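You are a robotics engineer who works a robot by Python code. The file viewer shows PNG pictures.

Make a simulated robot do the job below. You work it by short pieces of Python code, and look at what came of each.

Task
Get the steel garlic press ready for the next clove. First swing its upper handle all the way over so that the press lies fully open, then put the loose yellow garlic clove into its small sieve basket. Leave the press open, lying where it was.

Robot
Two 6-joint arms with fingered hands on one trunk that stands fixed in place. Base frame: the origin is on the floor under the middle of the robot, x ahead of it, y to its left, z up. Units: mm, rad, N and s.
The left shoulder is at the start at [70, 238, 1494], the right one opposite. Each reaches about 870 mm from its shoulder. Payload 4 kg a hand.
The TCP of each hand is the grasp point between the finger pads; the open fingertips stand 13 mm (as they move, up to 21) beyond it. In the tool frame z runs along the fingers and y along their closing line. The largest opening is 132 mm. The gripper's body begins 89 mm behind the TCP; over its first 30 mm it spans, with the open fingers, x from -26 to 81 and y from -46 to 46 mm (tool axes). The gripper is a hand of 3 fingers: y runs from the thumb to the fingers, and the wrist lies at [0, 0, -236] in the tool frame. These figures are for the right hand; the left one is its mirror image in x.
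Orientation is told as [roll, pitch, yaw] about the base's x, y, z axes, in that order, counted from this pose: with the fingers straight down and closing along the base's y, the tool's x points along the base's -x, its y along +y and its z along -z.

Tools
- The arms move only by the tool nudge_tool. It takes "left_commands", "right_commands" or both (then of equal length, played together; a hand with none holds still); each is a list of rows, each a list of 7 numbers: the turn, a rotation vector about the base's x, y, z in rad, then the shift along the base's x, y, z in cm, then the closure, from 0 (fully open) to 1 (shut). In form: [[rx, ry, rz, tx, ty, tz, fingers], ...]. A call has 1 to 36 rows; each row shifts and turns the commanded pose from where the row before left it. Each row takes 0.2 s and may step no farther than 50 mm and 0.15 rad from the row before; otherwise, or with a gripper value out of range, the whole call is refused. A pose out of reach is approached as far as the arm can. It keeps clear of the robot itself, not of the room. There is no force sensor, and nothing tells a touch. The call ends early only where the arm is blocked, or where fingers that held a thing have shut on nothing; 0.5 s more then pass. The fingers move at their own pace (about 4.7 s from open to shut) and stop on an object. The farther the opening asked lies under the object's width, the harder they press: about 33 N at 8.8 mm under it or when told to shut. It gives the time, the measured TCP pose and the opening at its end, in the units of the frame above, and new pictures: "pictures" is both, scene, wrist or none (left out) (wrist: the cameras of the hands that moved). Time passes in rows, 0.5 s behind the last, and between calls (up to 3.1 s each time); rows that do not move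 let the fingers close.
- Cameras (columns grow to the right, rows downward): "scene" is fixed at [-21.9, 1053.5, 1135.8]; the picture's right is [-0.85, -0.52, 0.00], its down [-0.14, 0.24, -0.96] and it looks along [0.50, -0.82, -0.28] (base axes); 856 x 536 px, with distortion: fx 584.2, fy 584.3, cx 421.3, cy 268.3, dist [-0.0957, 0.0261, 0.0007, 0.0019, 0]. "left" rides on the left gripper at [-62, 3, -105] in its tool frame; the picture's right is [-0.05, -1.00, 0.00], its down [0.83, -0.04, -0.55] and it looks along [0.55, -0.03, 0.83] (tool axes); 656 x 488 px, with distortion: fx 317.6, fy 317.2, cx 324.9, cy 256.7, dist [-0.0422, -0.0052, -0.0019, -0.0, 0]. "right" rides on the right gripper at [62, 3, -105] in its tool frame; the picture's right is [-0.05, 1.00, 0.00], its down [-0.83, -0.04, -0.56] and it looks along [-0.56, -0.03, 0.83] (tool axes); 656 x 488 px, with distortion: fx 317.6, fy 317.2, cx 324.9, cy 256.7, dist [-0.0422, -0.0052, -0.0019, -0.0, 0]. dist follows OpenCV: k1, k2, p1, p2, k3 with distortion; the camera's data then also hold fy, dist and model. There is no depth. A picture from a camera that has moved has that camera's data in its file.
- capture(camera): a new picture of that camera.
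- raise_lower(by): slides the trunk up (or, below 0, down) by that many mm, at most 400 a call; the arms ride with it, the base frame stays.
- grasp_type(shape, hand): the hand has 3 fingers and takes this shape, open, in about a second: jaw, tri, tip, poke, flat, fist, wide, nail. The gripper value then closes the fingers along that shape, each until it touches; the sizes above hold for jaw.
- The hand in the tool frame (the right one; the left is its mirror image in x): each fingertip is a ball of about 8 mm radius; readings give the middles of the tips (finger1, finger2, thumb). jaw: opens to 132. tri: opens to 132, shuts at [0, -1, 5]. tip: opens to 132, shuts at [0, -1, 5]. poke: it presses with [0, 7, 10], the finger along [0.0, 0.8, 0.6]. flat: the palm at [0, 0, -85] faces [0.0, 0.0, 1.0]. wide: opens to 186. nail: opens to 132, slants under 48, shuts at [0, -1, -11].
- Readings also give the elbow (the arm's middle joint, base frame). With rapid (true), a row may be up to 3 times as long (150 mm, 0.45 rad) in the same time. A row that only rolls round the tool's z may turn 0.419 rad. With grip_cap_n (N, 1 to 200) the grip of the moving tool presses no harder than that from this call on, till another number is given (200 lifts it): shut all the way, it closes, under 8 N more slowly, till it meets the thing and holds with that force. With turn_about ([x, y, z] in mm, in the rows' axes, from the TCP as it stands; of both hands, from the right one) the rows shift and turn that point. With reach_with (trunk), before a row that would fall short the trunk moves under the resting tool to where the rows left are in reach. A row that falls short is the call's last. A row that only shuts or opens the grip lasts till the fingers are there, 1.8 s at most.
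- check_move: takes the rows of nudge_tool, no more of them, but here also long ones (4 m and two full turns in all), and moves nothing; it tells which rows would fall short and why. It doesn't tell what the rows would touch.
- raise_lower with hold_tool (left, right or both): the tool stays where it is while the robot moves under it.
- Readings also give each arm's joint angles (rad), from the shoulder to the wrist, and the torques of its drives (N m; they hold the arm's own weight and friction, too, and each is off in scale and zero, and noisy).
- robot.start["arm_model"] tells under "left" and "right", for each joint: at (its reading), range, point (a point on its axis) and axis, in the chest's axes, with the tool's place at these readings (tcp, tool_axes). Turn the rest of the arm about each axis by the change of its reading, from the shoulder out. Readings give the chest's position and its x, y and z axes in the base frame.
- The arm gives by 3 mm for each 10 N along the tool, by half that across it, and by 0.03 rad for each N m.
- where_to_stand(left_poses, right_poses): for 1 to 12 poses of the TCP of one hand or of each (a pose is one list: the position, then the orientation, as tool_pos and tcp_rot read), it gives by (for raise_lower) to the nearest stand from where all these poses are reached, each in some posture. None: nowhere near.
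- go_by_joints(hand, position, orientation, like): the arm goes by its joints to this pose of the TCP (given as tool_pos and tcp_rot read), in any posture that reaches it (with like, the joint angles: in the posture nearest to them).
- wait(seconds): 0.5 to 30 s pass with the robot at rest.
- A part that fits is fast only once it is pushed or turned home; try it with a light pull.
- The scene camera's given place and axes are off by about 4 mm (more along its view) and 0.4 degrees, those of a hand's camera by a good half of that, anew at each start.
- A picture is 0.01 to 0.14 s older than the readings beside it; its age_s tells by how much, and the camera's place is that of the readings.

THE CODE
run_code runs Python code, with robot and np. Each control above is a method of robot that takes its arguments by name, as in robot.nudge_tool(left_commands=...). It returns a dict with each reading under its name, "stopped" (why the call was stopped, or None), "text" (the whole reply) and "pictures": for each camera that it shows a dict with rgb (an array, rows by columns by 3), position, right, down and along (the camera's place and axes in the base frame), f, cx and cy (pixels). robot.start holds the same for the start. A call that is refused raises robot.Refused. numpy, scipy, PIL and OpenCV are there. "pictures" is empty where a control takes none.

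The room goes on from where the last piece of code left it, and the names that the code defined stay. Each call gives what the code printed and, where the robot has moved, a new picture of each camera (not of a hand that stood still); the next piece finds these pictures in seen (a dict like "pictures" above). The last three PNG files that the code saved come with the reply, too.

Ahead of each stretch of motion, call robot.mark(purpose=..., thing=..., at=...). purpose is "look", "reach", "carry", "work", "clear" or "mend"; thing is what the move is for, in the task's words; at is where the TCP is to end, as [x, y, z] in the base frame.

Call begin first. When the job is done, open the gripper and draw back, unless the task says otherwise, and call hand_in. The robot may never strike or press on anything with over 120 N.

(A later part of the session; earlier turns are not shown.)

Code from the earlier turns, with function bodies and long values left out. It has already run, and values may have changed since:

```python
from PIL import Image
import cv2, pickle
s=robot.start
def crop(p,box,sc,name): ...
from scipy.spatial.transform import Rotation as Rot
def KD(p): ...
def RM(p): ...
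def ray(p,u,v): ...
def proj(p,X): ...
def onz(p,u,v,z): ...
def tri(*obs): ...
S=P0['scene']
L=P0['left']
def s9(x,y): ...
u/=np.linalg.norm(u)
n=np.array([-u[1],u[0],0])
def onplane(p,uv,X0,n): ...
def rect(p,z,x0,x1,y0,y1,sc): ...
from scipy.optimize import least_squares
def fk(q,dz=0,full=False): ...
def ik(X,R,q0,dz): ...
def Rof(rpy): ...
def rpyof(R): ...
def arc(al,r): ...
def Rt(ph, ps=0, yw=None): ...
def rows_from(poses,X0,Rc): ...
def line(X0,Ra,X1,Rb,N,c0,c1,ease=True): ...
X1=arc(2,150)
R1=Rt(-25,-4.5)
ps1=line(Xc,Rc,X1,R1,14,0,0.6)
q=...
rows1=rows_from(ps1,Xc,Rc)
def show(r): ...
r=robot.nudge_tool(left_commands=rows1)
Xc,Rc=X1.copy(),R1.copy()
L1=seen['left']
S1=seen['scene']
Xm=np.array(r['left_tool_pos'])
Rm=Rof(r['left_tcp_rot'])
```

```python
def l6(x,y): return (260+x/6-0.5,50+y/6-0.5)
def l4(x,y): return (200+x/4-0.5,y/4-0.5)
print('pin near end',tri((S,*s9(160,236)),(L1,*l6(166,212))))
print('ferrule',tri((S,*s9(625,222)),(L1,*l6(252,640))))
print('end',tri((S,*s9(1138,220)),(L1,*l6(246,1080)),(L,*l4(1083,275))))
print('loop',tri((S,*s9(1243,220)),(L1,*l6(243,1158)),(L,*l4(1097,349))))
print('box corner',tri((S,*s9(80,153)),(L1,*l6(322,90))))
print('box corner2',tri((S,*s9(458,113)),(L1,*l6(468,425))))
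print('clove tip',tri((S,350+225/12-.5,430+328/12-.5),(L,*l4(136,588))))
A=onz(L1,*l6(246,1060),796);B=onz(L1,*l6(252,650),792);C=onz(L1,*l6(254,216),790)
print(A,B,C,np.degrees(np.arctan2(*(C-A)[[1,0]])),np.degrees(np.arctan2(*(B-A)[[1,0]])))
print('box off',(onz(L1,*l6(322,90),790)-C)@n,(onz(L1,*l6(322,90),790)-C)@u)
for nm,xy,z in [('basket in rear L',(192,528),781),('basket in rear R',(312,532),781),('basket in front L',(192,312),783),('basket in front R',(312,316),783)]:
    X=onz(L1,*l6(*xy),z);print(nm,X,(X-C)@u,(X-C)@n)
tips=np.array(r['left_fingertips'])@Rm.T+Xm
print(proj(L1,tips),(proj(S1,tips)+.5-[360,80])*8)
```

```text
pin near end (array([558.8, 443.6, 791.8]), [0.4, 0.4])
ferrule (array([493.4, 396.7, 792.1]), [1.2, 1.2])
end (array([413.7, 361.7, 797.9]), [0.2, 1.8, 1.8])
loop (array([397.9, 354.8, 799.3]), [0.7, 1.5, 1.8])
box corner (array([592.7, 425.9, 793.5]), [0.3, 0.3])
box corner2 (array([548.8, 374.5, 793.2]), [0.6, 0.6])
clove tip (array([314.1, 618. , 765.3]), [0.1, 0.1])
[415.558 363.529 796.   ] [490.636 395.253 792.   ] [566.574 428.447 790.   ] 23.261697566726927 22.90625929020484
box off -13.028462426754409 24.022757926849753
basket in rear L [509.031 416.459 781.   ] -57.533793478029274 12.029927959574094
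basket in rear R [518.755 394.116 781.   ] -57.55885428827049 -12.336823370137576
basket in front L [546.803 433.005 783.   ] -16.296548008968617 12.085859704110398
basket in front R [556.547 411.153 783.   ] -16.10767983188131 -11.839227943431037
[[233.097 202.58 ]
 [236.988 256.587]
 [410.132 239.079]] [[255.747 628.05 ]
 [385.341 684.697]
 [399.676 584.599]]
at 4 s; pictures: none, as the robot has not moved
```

```python
r1=r
r=robot.raise_lower(by=-220);show(r);r2=r
```

```text
stopped None
time_s 7.2
left_tool_pos [426.9, 363.5, 846.1]
left_tcp_rot [-0.078, -0.43, 0.41]
left_grip_width 52.2
left_fingertips [[-12.0, 34.3, 5.4], [11.9, 35.0, 4.4], [-0.6, -35.0, 3.6]]
left_joint angles [-0.284, 0.66, 0.0, 2.169, -2.742, 1.398, -0.82]
left_joint torques [3.39, 6.99, -0.17, 4.95, -0.51, -0.16, 0.16]
chest position [2.0, 0.9, 1274.0]
at 7 s; pictures: scene, right, left
```

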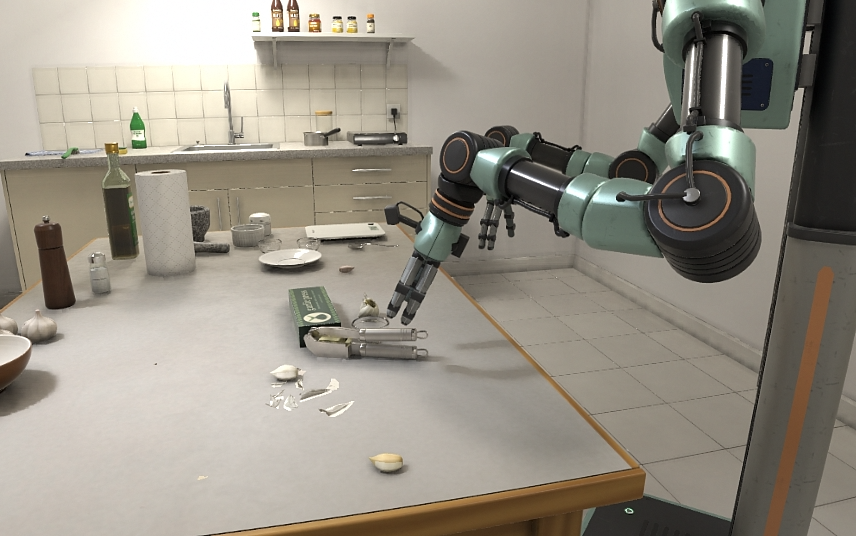

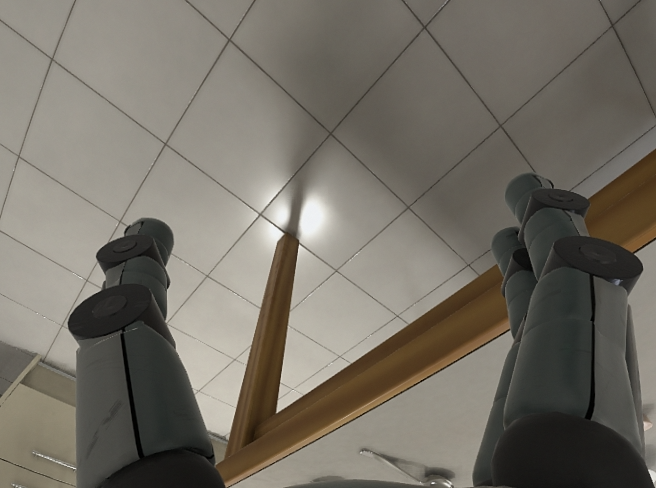

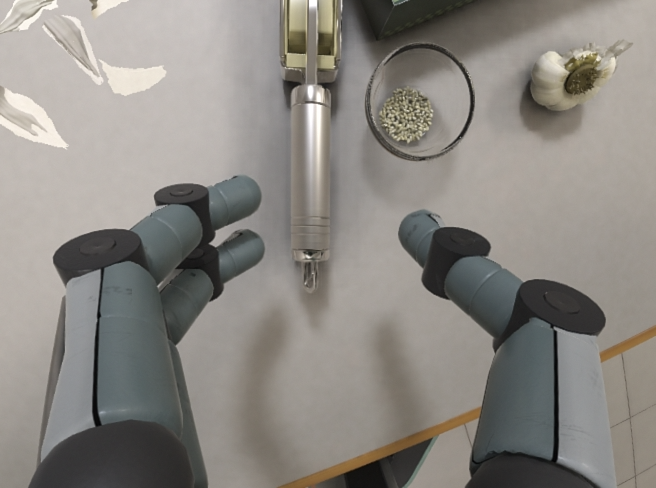

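```python
L2=seen['left'];S2=seen['scene']
def tipsW(r): return np.array(r['left_fingertips'])@Rof(r['left_tcp_rot']).T+np.array(r['left_tool_pos'])
def over(p,box,sc,name,pts=(),rad=None,grid=0):
    im=np.array(Image.fromarray(p['rgb']).crop(box).resize((int((box[2]-box[0])*sc),int((box[3]-box[1])*sc)),Image.BICUBIC))
    for X in pts:
        uv=(proj(p,X)[0]+.5-box[:2])*sc;c=tuple(int(round(x)) for x in uv)
        cv2.circle(im,c,2,(255,0,0),-1)
        if rad: cv2.circle(im,c,int(rad*p['f']/((np.array(X)-p['position'])@p['along'])*sc),(255,0,0),1)
    Image.fromarray(im).save(name)
over(L2,(190,150,470,310),5,'a.png',tipsW(r2),8)
over(S2,(290,270,440,375),9,'b.png',tipsW(r2),8)
over(L2,(250,0,400,130),7,'c.png')
print(Rof(r2['left_tcp_rot']).T@(L2['position']-r2['left_tool_pos']))
```

```text
[ -62.882    2.898 -103.72 ]
at 7 s; pictures: a.png, b.png, c.png
```

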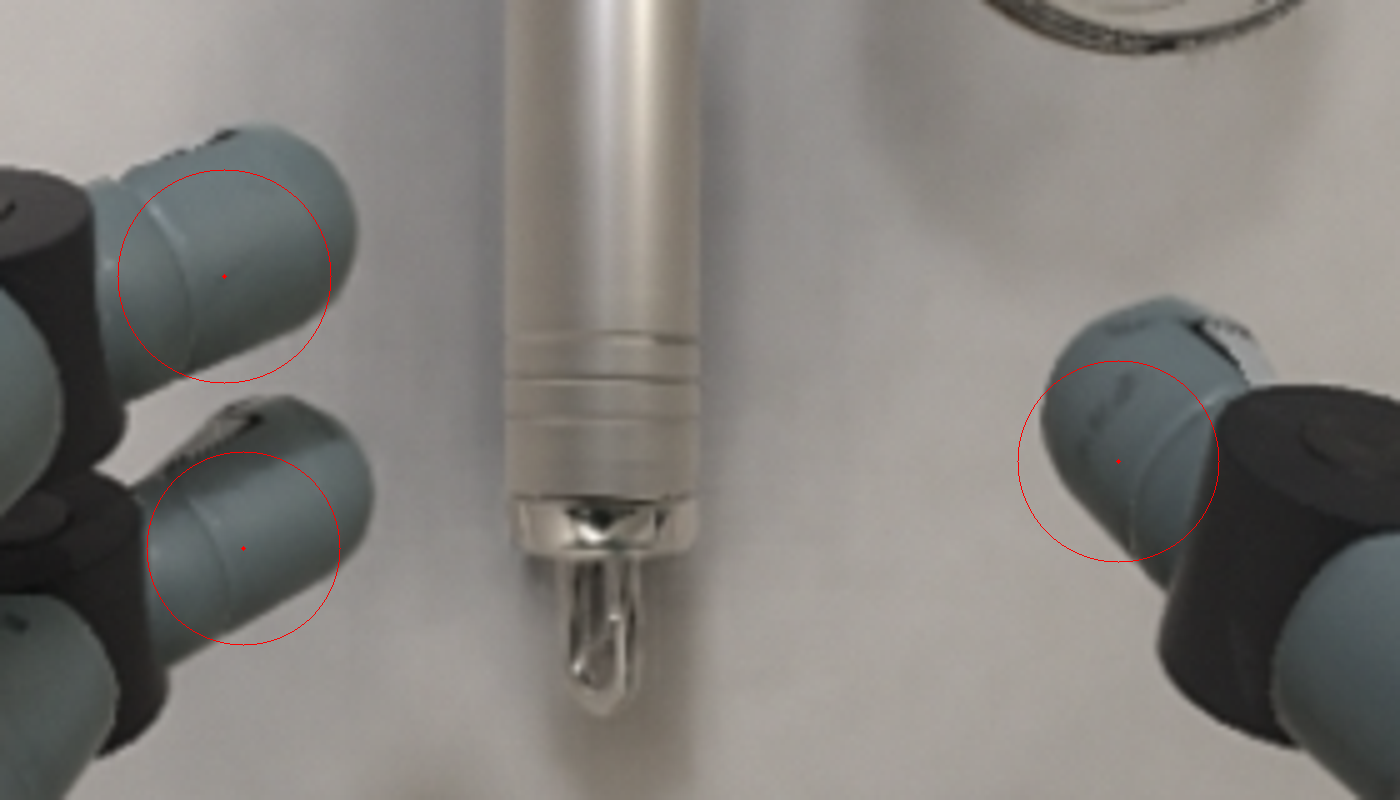

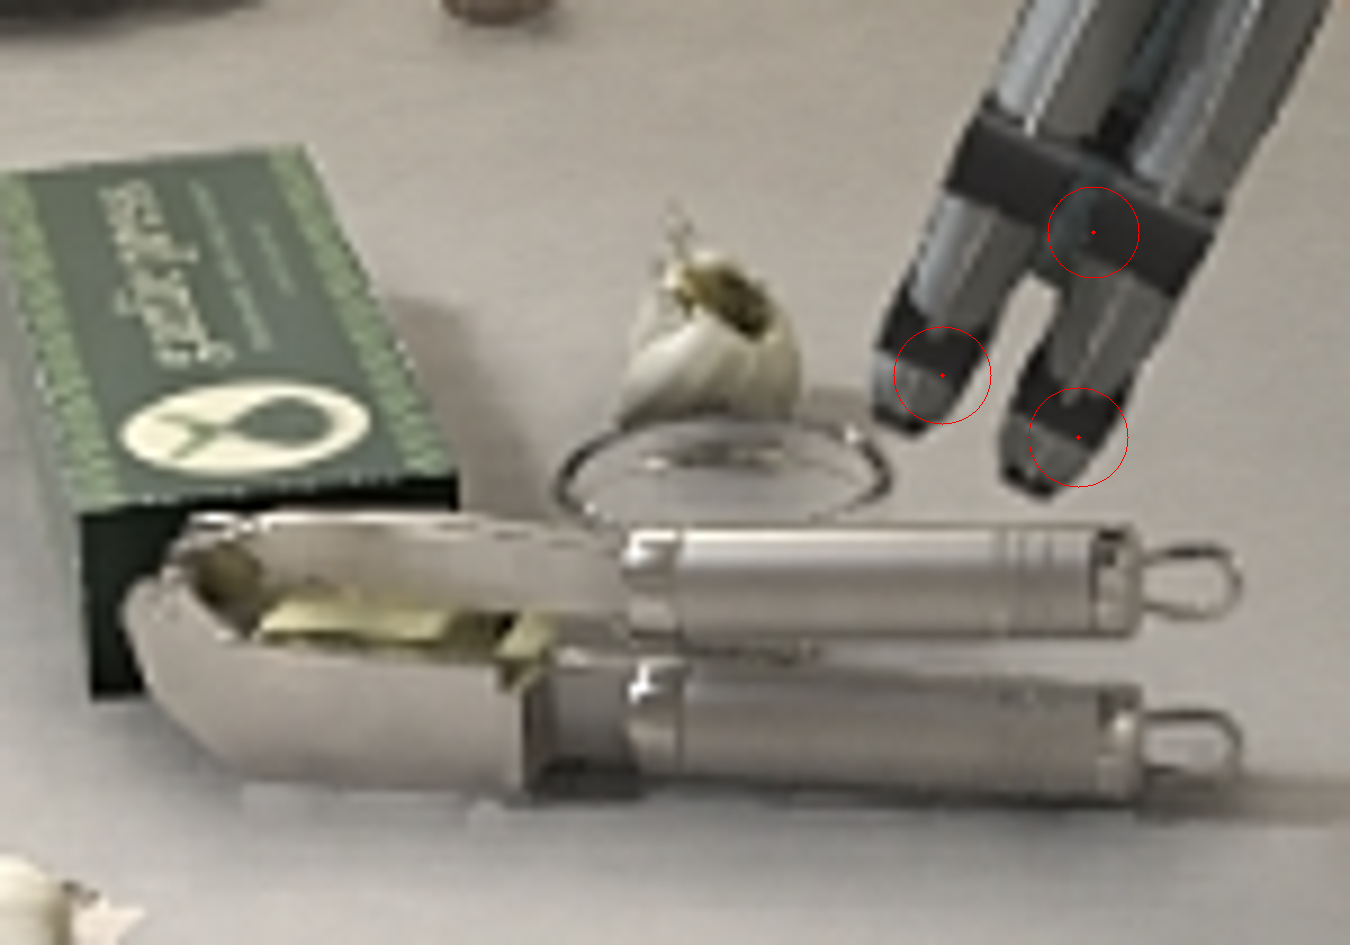

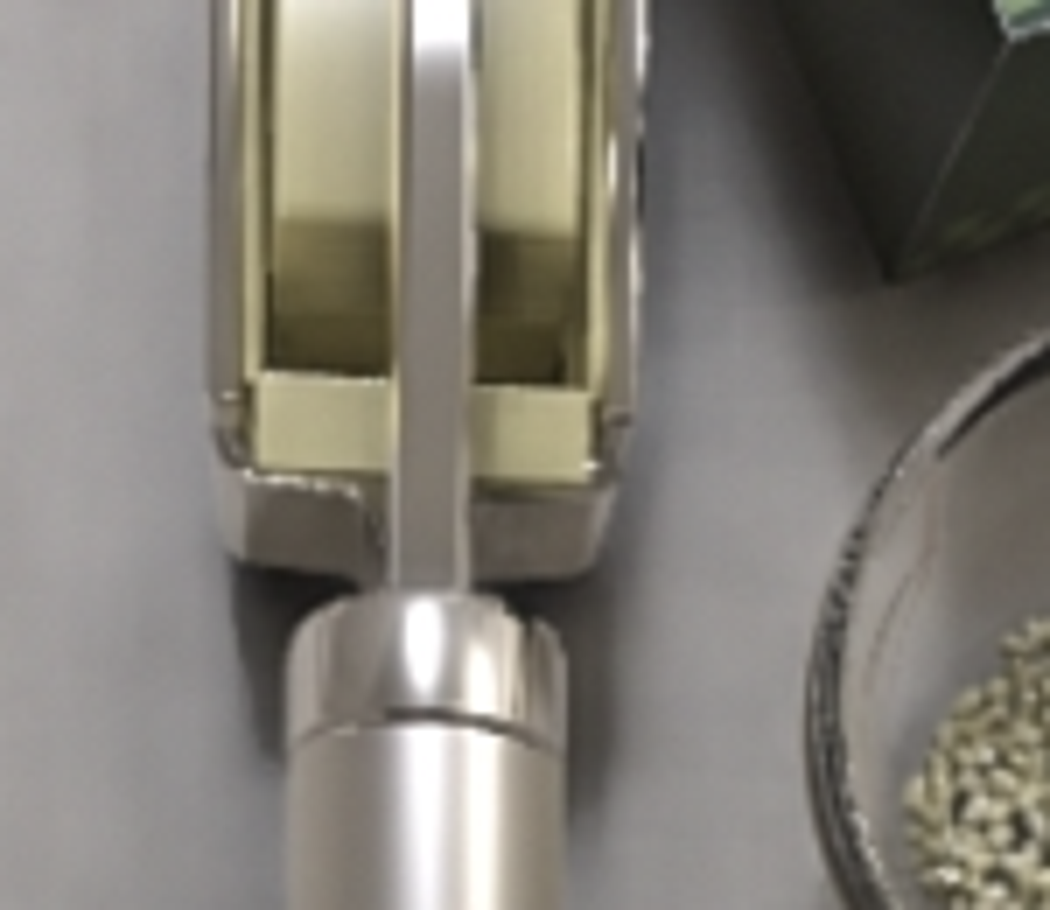

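```python
def adj(p,d):
    q=dict(p);M=RM(p);q['position']=p['position']+M.T@d[:3];M2=Rot.from_rotvec(d[3:6]).as_matrix().T@M
    q['right'],q['down'],q['along']=M2;return q
def cr(box,sc): return lambda x,y:(box[0]+x/sc-.5,box[1]+y/sc-.5)
l5=cr((190,150),5);sb=cr((290,270),9);l7=cr((250,0),7);s8=cr((360,80),8);s12=cr((350,430),12);s6=cr((260,270),6)
cams={'S':S,'L0':L,'L1':L1,'L2':L2}
pts={'loop':{'S':s9(1243,220),'L0':l4(1097,349),'L1':l6(243,1158),'L2':l5(600,714)},
 'end':{'S':s9(1138,220),'L1':l6(246,1078),'L2':l5(604,556)},
 'ferr':{'S':s9(680,222),'L2':l7(426,752),'L1':l6(252,686)},
 'pin':{'S':s9(160,236),'L1':l6(166,212)},
 'box1':{'S':s9(80,153),'L1':l6(322,90)},
 'box2':{'S':s9(458,113),'L1':l6(468,425),'L2':l7(1008,42)},
 'clovetip':{'S':s12(225,328),'L0':l4(136,588),'L1':(81,217)},
 'skin':{'S':s6(565,788),'L0':l4(472,232),'L1':(187,178),'L2':(68,147.5)},
 'corner':{'S':(645,470),'L0':(332.5,303)}}
names=list(pts);X0=np.array([tri(*[(cams[c],*uv) for c,uv in pts[k].items()])[0] for k in names])
# nominal left camera in the tool frame
Mt=np.mean([RM(p)@Rof(rr['left_tcp_rot']) for p,rr in ((L,s),(L1,r1),(L2,r2))],0);U_,_,V_=np.linalg.svd(Mt);Mt=U_@V_
LT=dict(L2);LT['position']=np.array([-62.3,2.9,-104.7]);LT['right'],LT['down'],LT['along']=Mt
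def res(x):
    dS,dL=x[:6],x[6:12];dp=x[12:30].reshape(3,6);X=x[30:].reshape(-1,3);o=[]
    cc={'S':adj(S,dS)}
    for i in range(3): cc['L%d'%i]=adj(cams['L%d'%i],dL+dp[i])
    for k,P in zip(names,X):
        for c,uv in pts[k].items(): o+=list((proj(cc[c],P)[0]-uv)/0.7)
    o+=list(((proj(adj(LT,dL),r2['left_fingertips'])-[l5(252,231),l5(277,496),l5(1143,410)])/2).ravel())
    o+=list(((proj(cc['S'],tipsW(r2)[:2])-[sb(920,382),sb(1048,442)])/1).ravel())
    o+=list(((proj(cc['S'],tipsW(r1)[:2])-[s8(232,640),s8(360,697)])/1).ravel())
    o+=list(dS/[3,3,5,.005,.005,.005])+list(dL/[2,2,2.5,.004,.004,.004])+list((dp/[.7,.7,.7,.002,.002,.002]).ravel())
    return np.array(o)
sol=least_squares(res,np.r_[np.zeros(30),X0.ravel()],x_scale='jac');x=sol.x;dS,dL=x[:6],x[6:12]
print(dS,dL,x[12:30].reshape(3,6),sol.cost,np.abs(sol.fun).max())
PX=dict(zip(names,x[30:].reshape(-1,3)))
for k in names: print(k,PX[k])
Sc=adj(S,dS);L1c=adj(L1,dL+x[18:24]);L2c=adj(L2,dL+x[24:30]);L0c=adj(L,dL+x[12:18])
C=onz(L1c,*l6(254,216),PX['pin'][2]);print('hinge',C,np.degrees(np.arctan2(*(C-PX['end'])[[1,0]])),np.degrees(np.arctan2(*(PX['ferr']-PX['end'])[[1,0]])))
print('dia',np.linalg.norm(onz(L2c,*l5(505,300),797)-onz(L2c,*l5(700,300),797)))
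```

```text
[ 1.041 -0.022 -1.081  0.002  0.003  0.003] [-2.228  2.088  0.499 -0.005 -0.     0.002] [[ 0.059  0.528  0.249 -0.002  0.     0.   ]
 [ 0.214 -0.287 -0.138  0.001  0.001 -0.   ]
 [-0.073 -0.09   0.15   0.    -0.     0.001]] 10.482158985215676 1.2104351886629112
loop [393.342 355.417 801.698]
end [408.933 361.774 800.396]
ferr [480.696 392.929 795.501]
pin [554.422 442.944 794.652]
box1 [587.647 425.188 796.437]
box2 [543.599 375.136 796.44 ]
clovetip [309.641 619.271 768.852]
skin [408.47  518.51  760.931]
corner [ 48.451 479.387 760.558]
hinge [561.388 427.632 794.652] 23.363182399528448 23.467558391575437
dia 20.49251678866859
at 7 s; pictures: none, as the robot has not moved
```

```python
yaw=np.radians(23.4);u=np.array([np.cos(yaw),np.sin(yaw),0]);n=np.array([-u[1],u[0],0]);H=np.array([561.4,427.6,793.7])
def pose(r,p=None):
    X=np.array(r['left_tool_pos']);R=Rof(r['left_tcp_rot'])
    if p is None: p=r['pictures'].get('left')
    if p is not None:
        R2=RM(p).T@Mt; R=Rot.from_matrix([R,R2]).mean().as_matrix(); X=(X+p['position']-R2@LT['position'])/2
    return X,R
def loc(X): return np.array([(X-H)@u,(X-H)@n,X[2]]).round(1)
PV=np.array([0,0,3.5])
Xc,Rc=pose(r2,L2);print(Xc,rpyof(Rc))
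Rg=Rt(-25,-4.5);Xg=arc(2.1,145)-Rg@PV;print(Xg)
rows=rows_from(line(Xc,Rc,Xg,Rg,7,0.6,0.72),Xc,Rc)
ck=robot.check_move(left_commands=rows)['text'];print(ck)
if ck.startswith('every row'):
    robot.mark(purpose='reach',thing='upper handle of the garlic press',at=Xg.tolist())
    r=robot.nudge_tool(left_commands=rows,pictures='both');show(r);r3=r
    X,R=pose(r);print(X,rpyof(R),loc(X+R@PV))
    over(adj(r['pictures']['scene'],dS),(290,270,440,375),9,'b.png',tipsW(r),8)
    over(adj(r['pictures']['left'],dL),(190,100,470,330),4,'a.png',list(tipsW(r))+[arc(2.1,145)],8)
```

```text
[427.369 363.729 845.77 ] [-0.077 -0.43   0.409]
[426.953 369.719 802.176]
every row is in reach
left fingertips at the last pose, as now bent (base frame): [[427.0, 408.0, 800.0], [407.0, 399.0, 790.0], [443.0, 339.0, 801.0]]
stopped None
time_s 9.7
left_tool_pos [428.0, 370.2, 802.1]
left_tcp_rot [-0.077, -0.439, 0.411]
left_grip_width 38.2
left_fingertips [[-12.1, 26.4, 4.8], [11.7, 26.1, 4.7], [0.1, -28.4, 3.8]]
left_joint angles [-0.309, 0.574, 0.0, 2.056, -2.808, 1.281, -0.899]
left_joint torques [2.99, 6.88, -0.01, 5.18, -0.31, -0.24, 0.14]
chest position [2.2, 0.9, 1274.0]
[427.337 370.428 801.933] [-0.077 -0.438  0.41 ] [-144.3    0.5  798.8]
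at 10 s; pictures: scene, left, b.png, a.png
```

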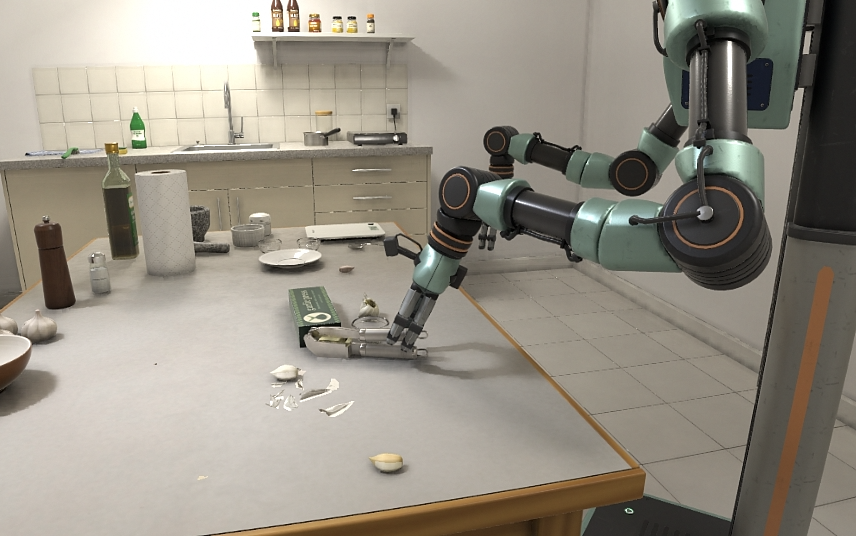

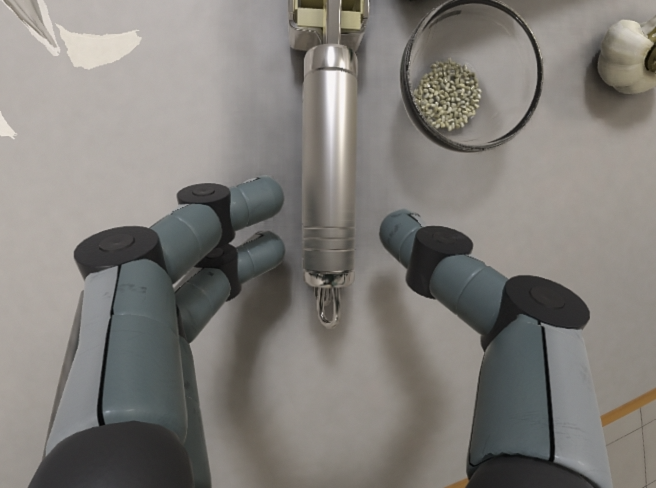

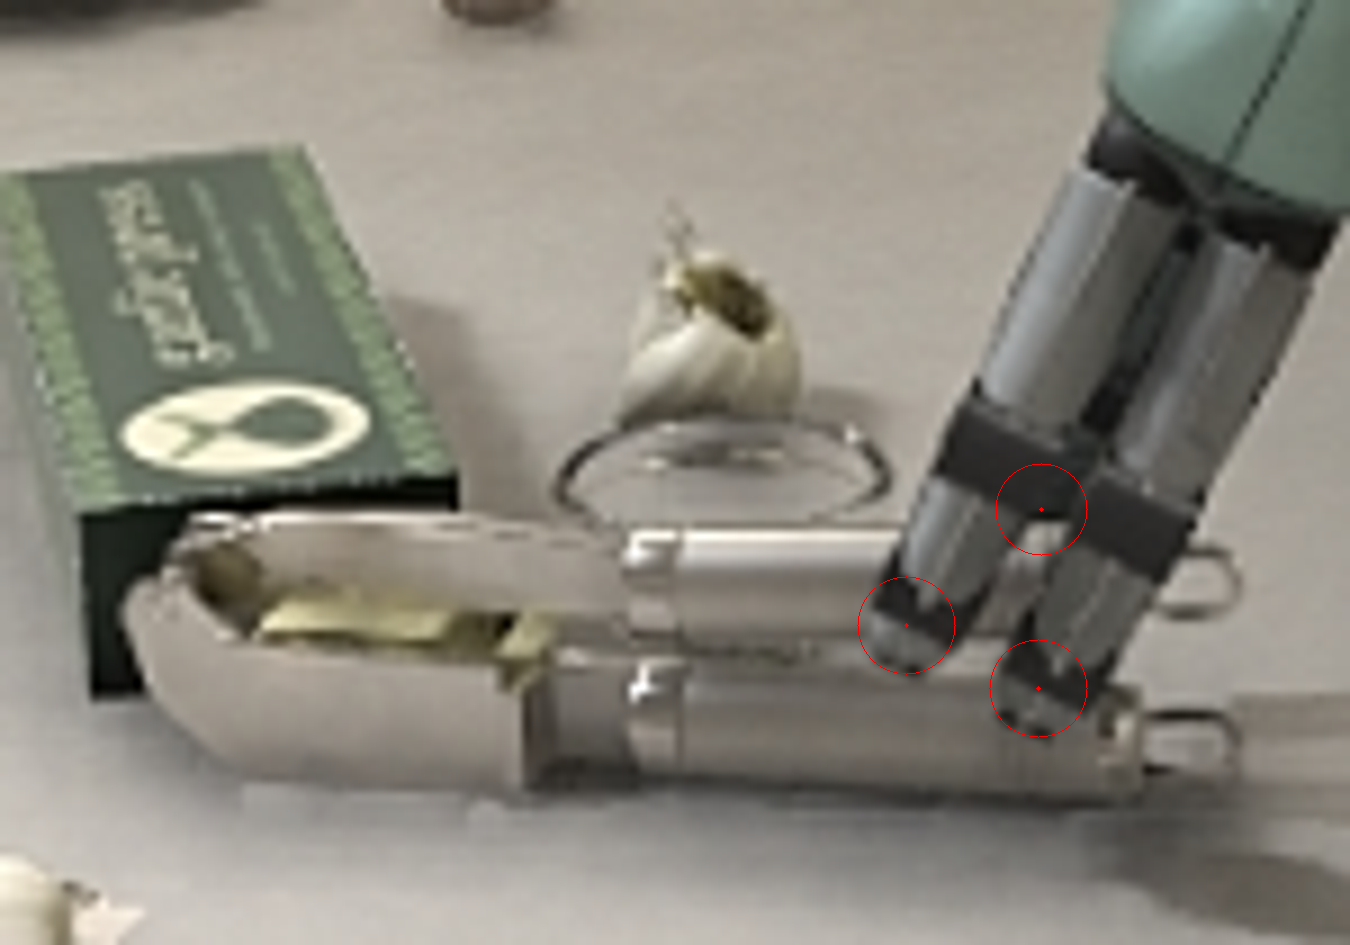

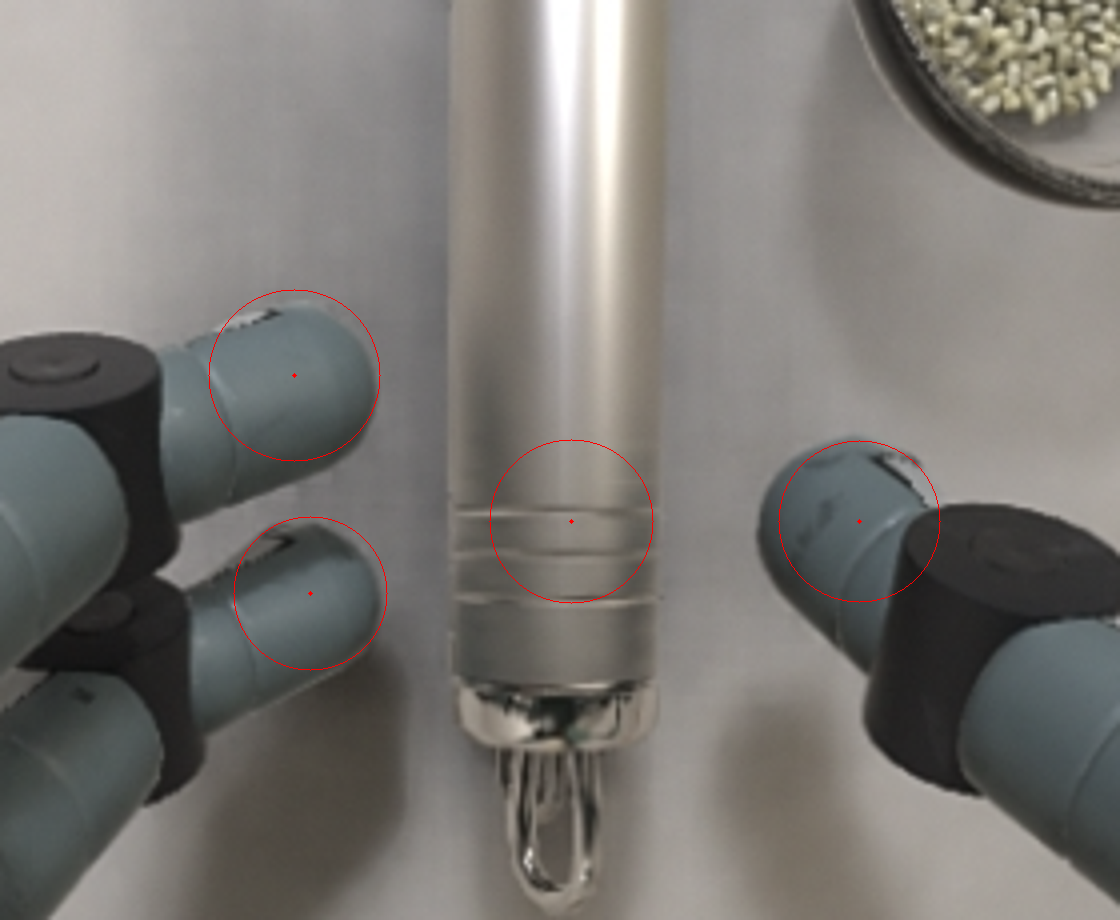

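```python
r=robot.nudge_tool(left_commands=[[0,0,0,0,0,0,1.0]],grip_cap_n=4,pictures='both');show(r);r4=r
X,R=pose(r);print(X,rpyof(R),loc(X+R@PV))
over(adj(r['pictures']['left'],dL),(190,100,470,330),4,'a.png',list(tipsW(r))+[arc(2.1,145)],8)
```

```text
stopped None
time_s 11.2
left_tool_pos [428.0, 370.3, 802.0]
left_tcp_rot [-0.076, -0.44, 0.409]
left_grip_width 17.9
left_fingertips [[-11.4, 17.1, 4.5], [11.7, 16.3, 5.4], [0.2, -16.0, 4.6]]
left_joint angles [-0.309, 0.574, 0.0, 2.056, -2.808, 1.281, -0.899]
left_joint torques [2.94, 5.91, -0.13, 5.74, -0.44, -0.23, 0.19]
chest position [2.3, 0.9, 1274.0]
[427.331 370.54  801.827] [-0.076 -0.438  0.409] [-144.2    0.6  798.7]
at 11 s; pictures: scene, left, a.png
```

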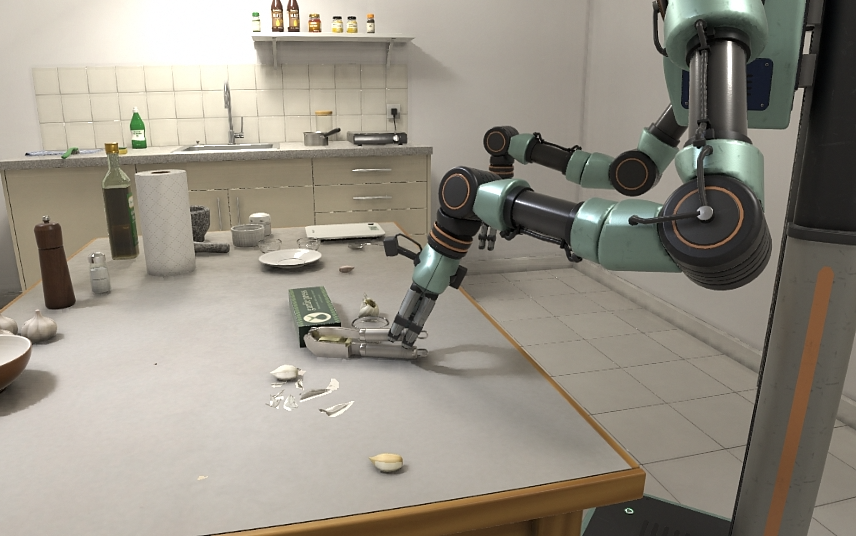

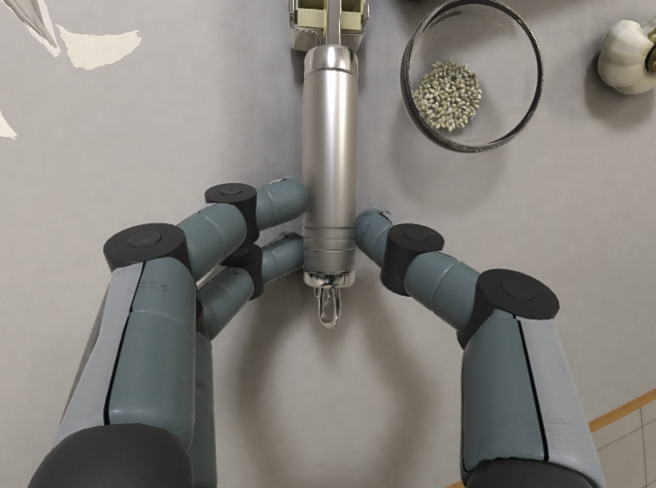

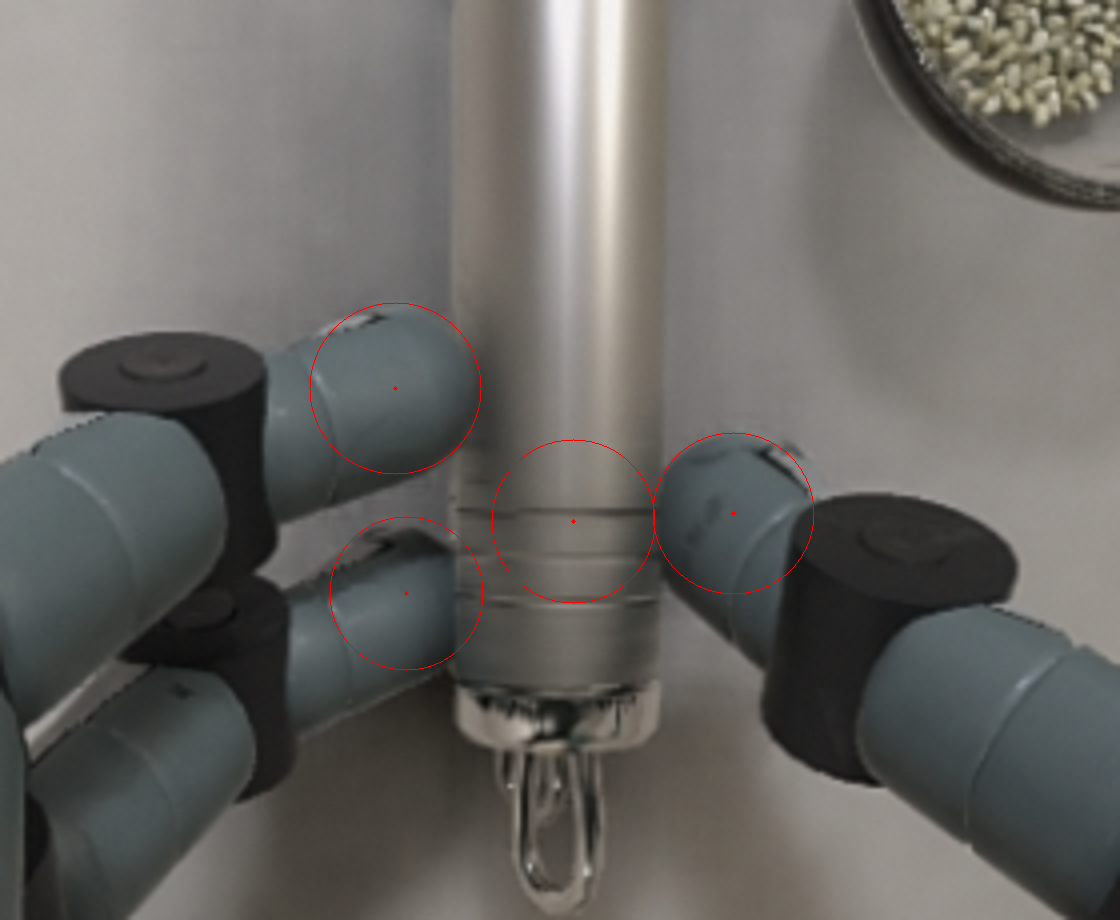

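```python
PV=np.array([0,0,4.6]);Xc,Rc=pose(r4);l=loc(Xc+Rc@PV);r0=np.hypot(l[0],l[2]-H[2]);al0=np.degrees(np.arctan2(l[2]-H[2],-l[0]));n0=l[1];print(r0,al0,n0)
from scipy.interpolate import PchipInterpolator as PI
phf=PI([al0,20,45,70,100,130,160,190],[-25.1,-19,-10,-6,-6,-12,-22,-28])
def swing(a0,a1,N,rad0,rad1,lean=-4.5):
    out=[]
    w=np.minimum(1,np.minimum(np.arange(1,N+1),np.arange(N,0,-1))/2.5);e=np.cumsum(w)/w.sum()
    for t in e:
        al=a0+(a1-a0)*t;R=Rt(float(phf(al)),lean);out.append((arc(al,rad0+(rad1-rad0)*t)+n*n0-R@PV,R,1.0))
    return out
ps=swing(al0,50,12,r0,r0-0.3);rows=rows_from(ps,Xc,Rc)
ck=robot.check_move(left_commands=rows)['text'];print(ck)
if ck.startswith('every row'):
    robot.mark(purpose='work',thing='upper handle of the garlic press',at=(arc(186,r0)-Rt(-28,-4.5)@PV).tolist())
    r=robot.nudge_tool(left_commands=rows,pictures='both');show(r);r5=r
    X,R=pose(r);print(X,ps[-1][0],rpyof(R),loc(X+R@PV))
    over(adj(r['pictures']['scene'],dS),(270,220,450,375),7,'b.png',[H+15*n,X+R@PV])
```

```text
143.85562206601452 1.5933521218541231 0.5
every row is in reach
left fingertips at the last pose, as now bent (base frame): [[482.0, 412.0, 904.0], [460.0, 402.0, 900.0], [484.0, 377.0, 906.0]]
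stopped None
time_s 14.1
left_tool_pos [476.9, 393.1, 907.9]
left_tcp_rot [-0.079, -0.157, 0.415]
left_grip_width 17.1
left_fingertips [[-11.8, 13.9, 4.6], [11.7, 16.3, 5.4], [0.3, -15.3, 2.6]]
left_joint angles [0.161, 0.691, 0.0, 1.908, -2.417, 1.81, -0.941]
left_joint torques [7.91, 7.74, -0.16, 4.19, -0.38, -0.07, 0.14]
chest position [3.5, 0.0, 1274.4]
[477.112 392.753 908.655] [475.722 391.462 908.201] [-0.08  -0.156  0.415] [-90.5   1.1 904.1]
at 14 s; pictures: scene, left, b.png
```

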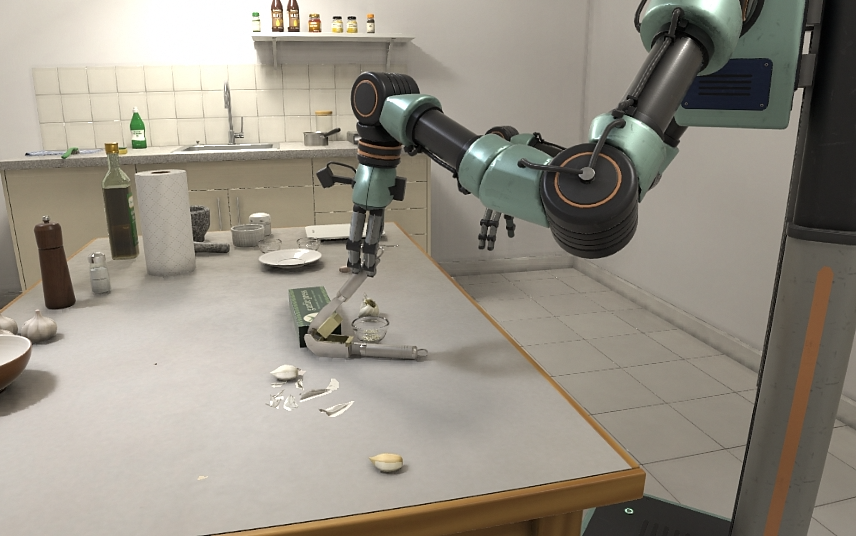

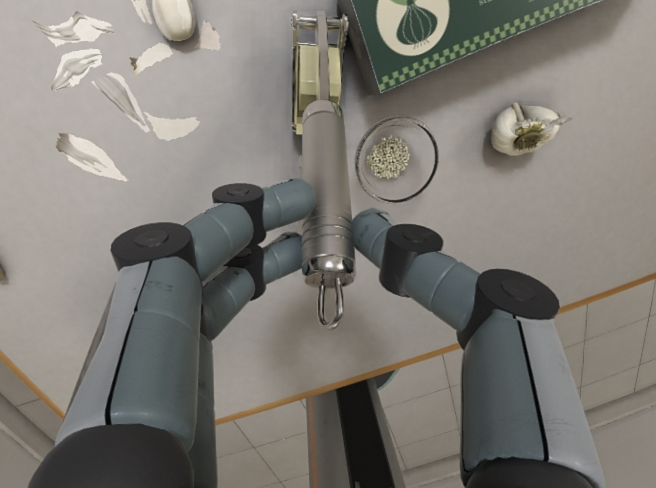

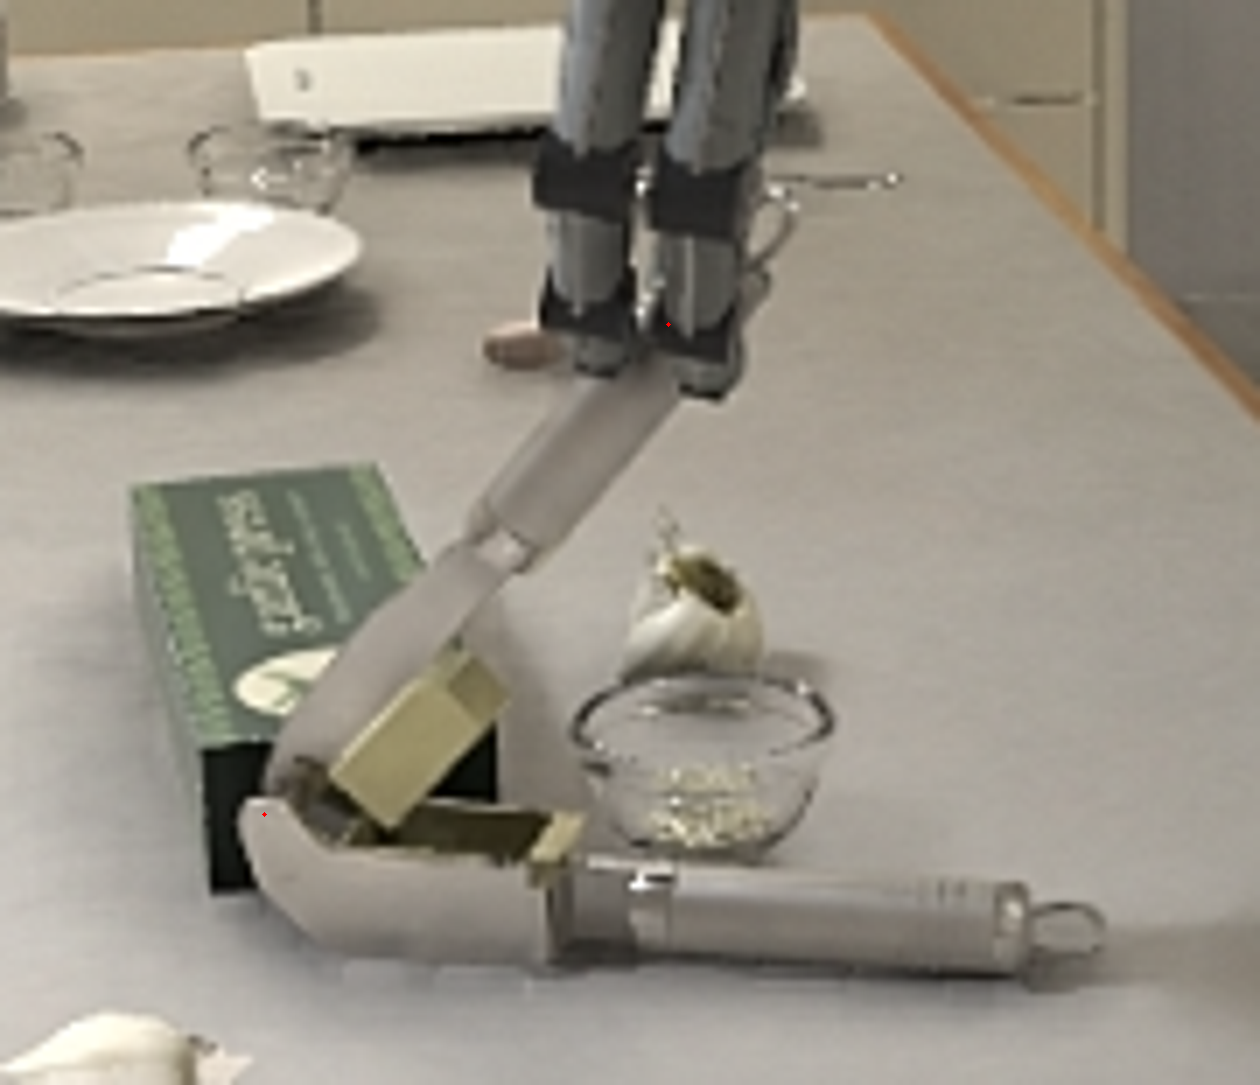

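```python
Xc,Rc=pose(r5);l=loc(Xc+Rc@PV);rr=np.hypot(l[0],l[2]-H[2]);aa=np.degrees(np.arctan2(l[2]-H[2],-l[0]));print(rr,aa)
ps=swing(aa,120,16,rr,rr-1.0);rows=rows_from(ps,Xc,Rc)
ck=robot.check_move(left_commands=rows)['text'];print(ck)
if ck.startswith('every row'):
    r=robot.nudge_tool(left_commands=rows,pictures='both');show(r);r6=r
    X,R=pose(r);print(X,ps[-1][0],rpyof(R),loc(X+R@PV))
    over(adj(r['pictures']['scene'],dS),(220,210,450,375),6,'b.png',[H+15*n,X+R@PV])
```

```text
142.75296844549325 50.656937487023086
every row is in reach
left fingertips at the last pose, as now bent (base frame): [[632.0, 473.0, 916.0], [609.0, 465.0, 912.0], [632.0, 440.0, 919.0]]
stopped None
time_s 17.6
left_tool_pos [624.2, 454.4, 920.4]
left_tcp_rot [-0.082, -0.167, 0.403]
left_grip_width 14.4
left_fingertips [[-11.8, 13.9, 4.6], [12.3, 15.3, 5.2], [0.0, -16.3, 2.9]]
left_joint angles [0.712, 0.478, 0.0, 1.159, -2.716, 1.723, -1.36]
left_joint torques [11.57, 5.25, -0.3, 4.61, -0.33, 0.13, 0.2]
chest position [2.5, 0.2, 1274.3]
[624.533 453.96  921.24 ] [625.423 456.243 920.987] [-0.083 -0.166  0.403] [ 69.2  -1.3 916.7]
at 18 s; pictures: scene, left, b.png
```

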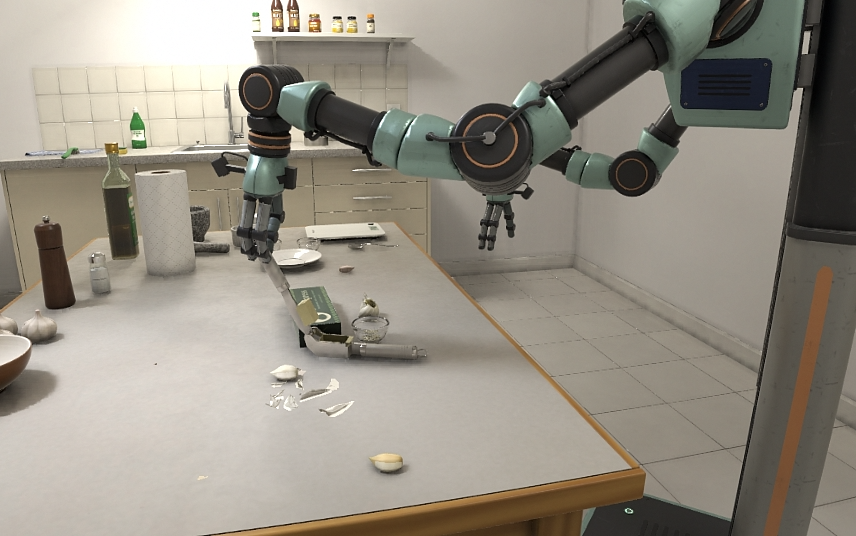

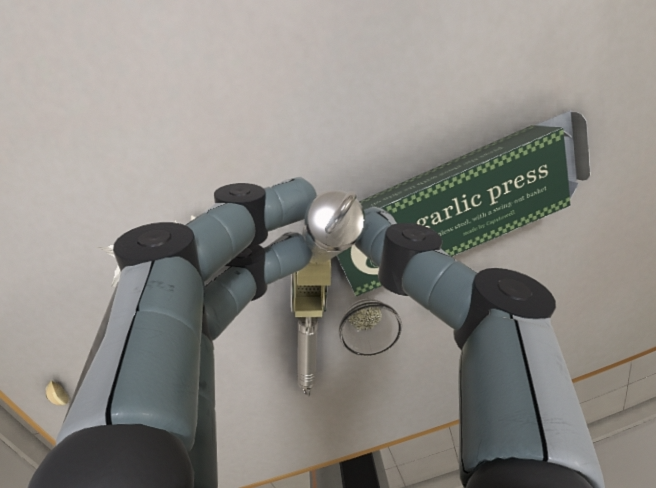

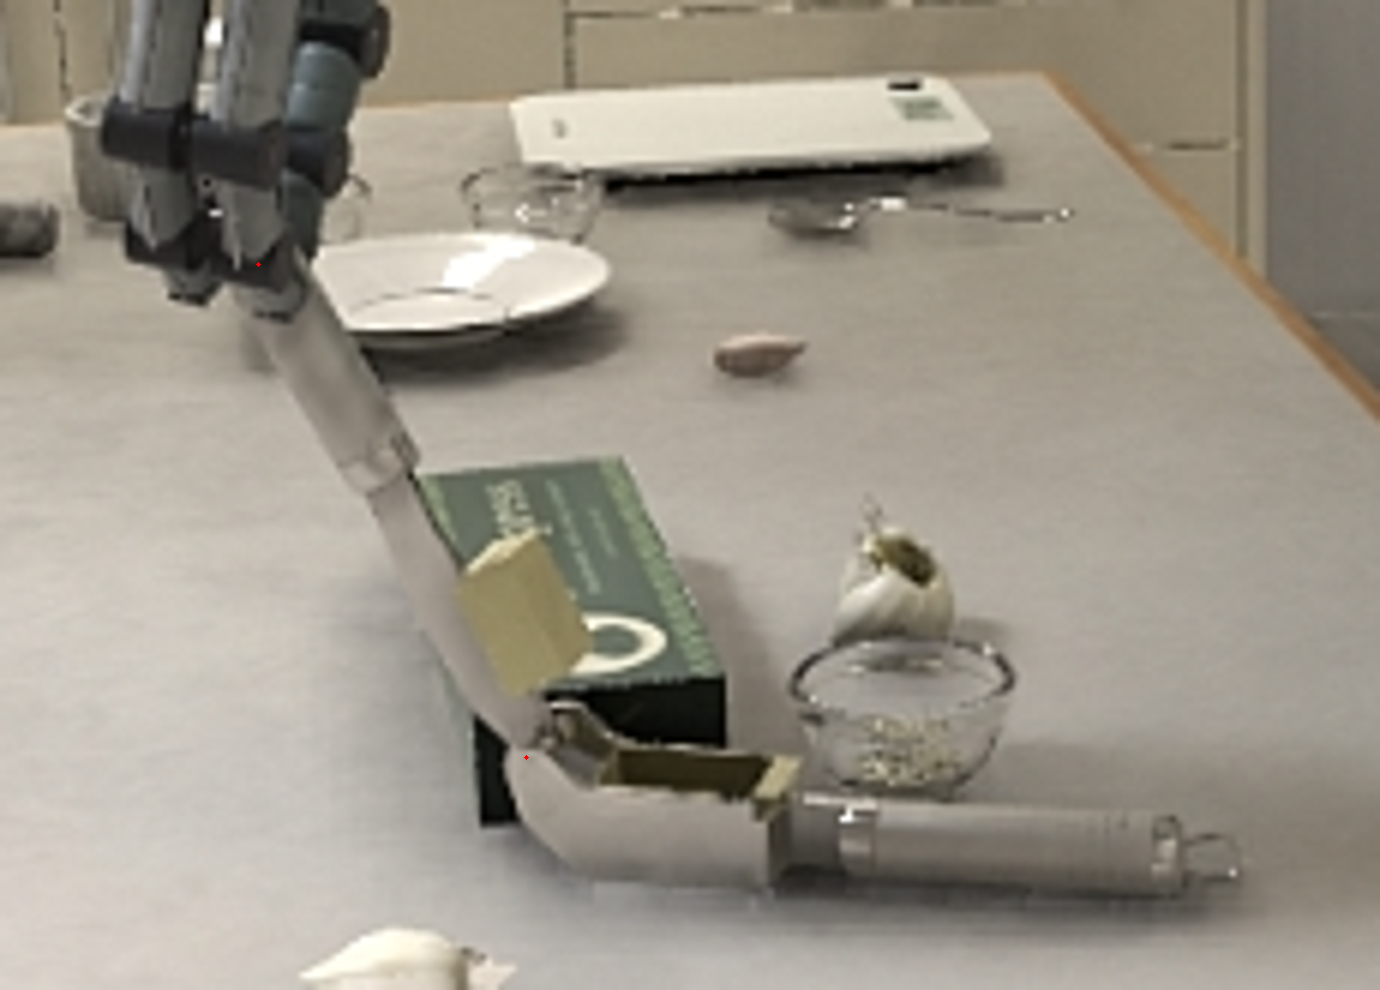

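```python
L6=adj(r6['pictures']['left'],dL)
print('low loop',loc(onz(L6,307,395,772)),'was',loc(PX['loop']))
H=H+1.5*u;n0=1.0
Xc,Rc=pose(r6);l=loc(Xc+Rc@PV);rr=np.hypot(l[0],l[2]-H[2]);aa=np.degrees(np.arctan2(l[2]-H[2],-l[0]));print(rr,aa)
ps=swing(aa,168,12,rr,rr)
ps=[(X+n*(l[1]-n0)*(1-(i+1)/12),R,c) for i,(X,R,c) in enumerate(ps)]
rows=rows_from(ps,Xc,Rc)
ck=robot.check_move(left_commands=rows)['text'];print(ck)
if ck.startswith('every row'):
    r=robot.nudge_tool(left_commands=rows,pictures='both');show(r);r7=r
    X,R=pose(r);print(X,ps[-1][0],rpyof(R),loc(X+R@PV))
    over(adj(r['pictures']['scene'],dS),(170,260,450,385),5,'b.png',[H+15*n,X+R@PV])
```

```text
low loop [-185.2   -0.2  772. ] was [-182.9    0.5  801.7]
140.40046296219967 118.8286724141914
every row is in reach
left fingertips at the last pose, as now bent (base frame): [[694.0, 502.0, 826.0], [674.0, 494.0, 816.0], [695.0, 470.0, 824.0]]
stopped None
time_s 20.7
left_tool_pos [688.8, 483.6, 828.2]
left_tcp_rot [-0.07, -0.413, 0.408]
left_grip_width 13.7
left_fingertips [[-12.3, 14.2, 5.0], [12.9, 15.7, 6.0], [0.3, -17.2, 5.2]]
left_joint angles [0.745, 0.405, 0.0, 0.77, -2.824, 1.136, -1.47]
left_joint torques [13.61, 6.17, -0.08, 6.44, -0.17, -0.21, 0.19]
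chest position [2.8, 0.3, 1274.3]
[688.269 483.597 827.718] [686.567 483.248 827.083] [-0.07  -0.413  0.408] [139.    0.7 823.5]
at 21 s; pictures: scene, left, b.png
```

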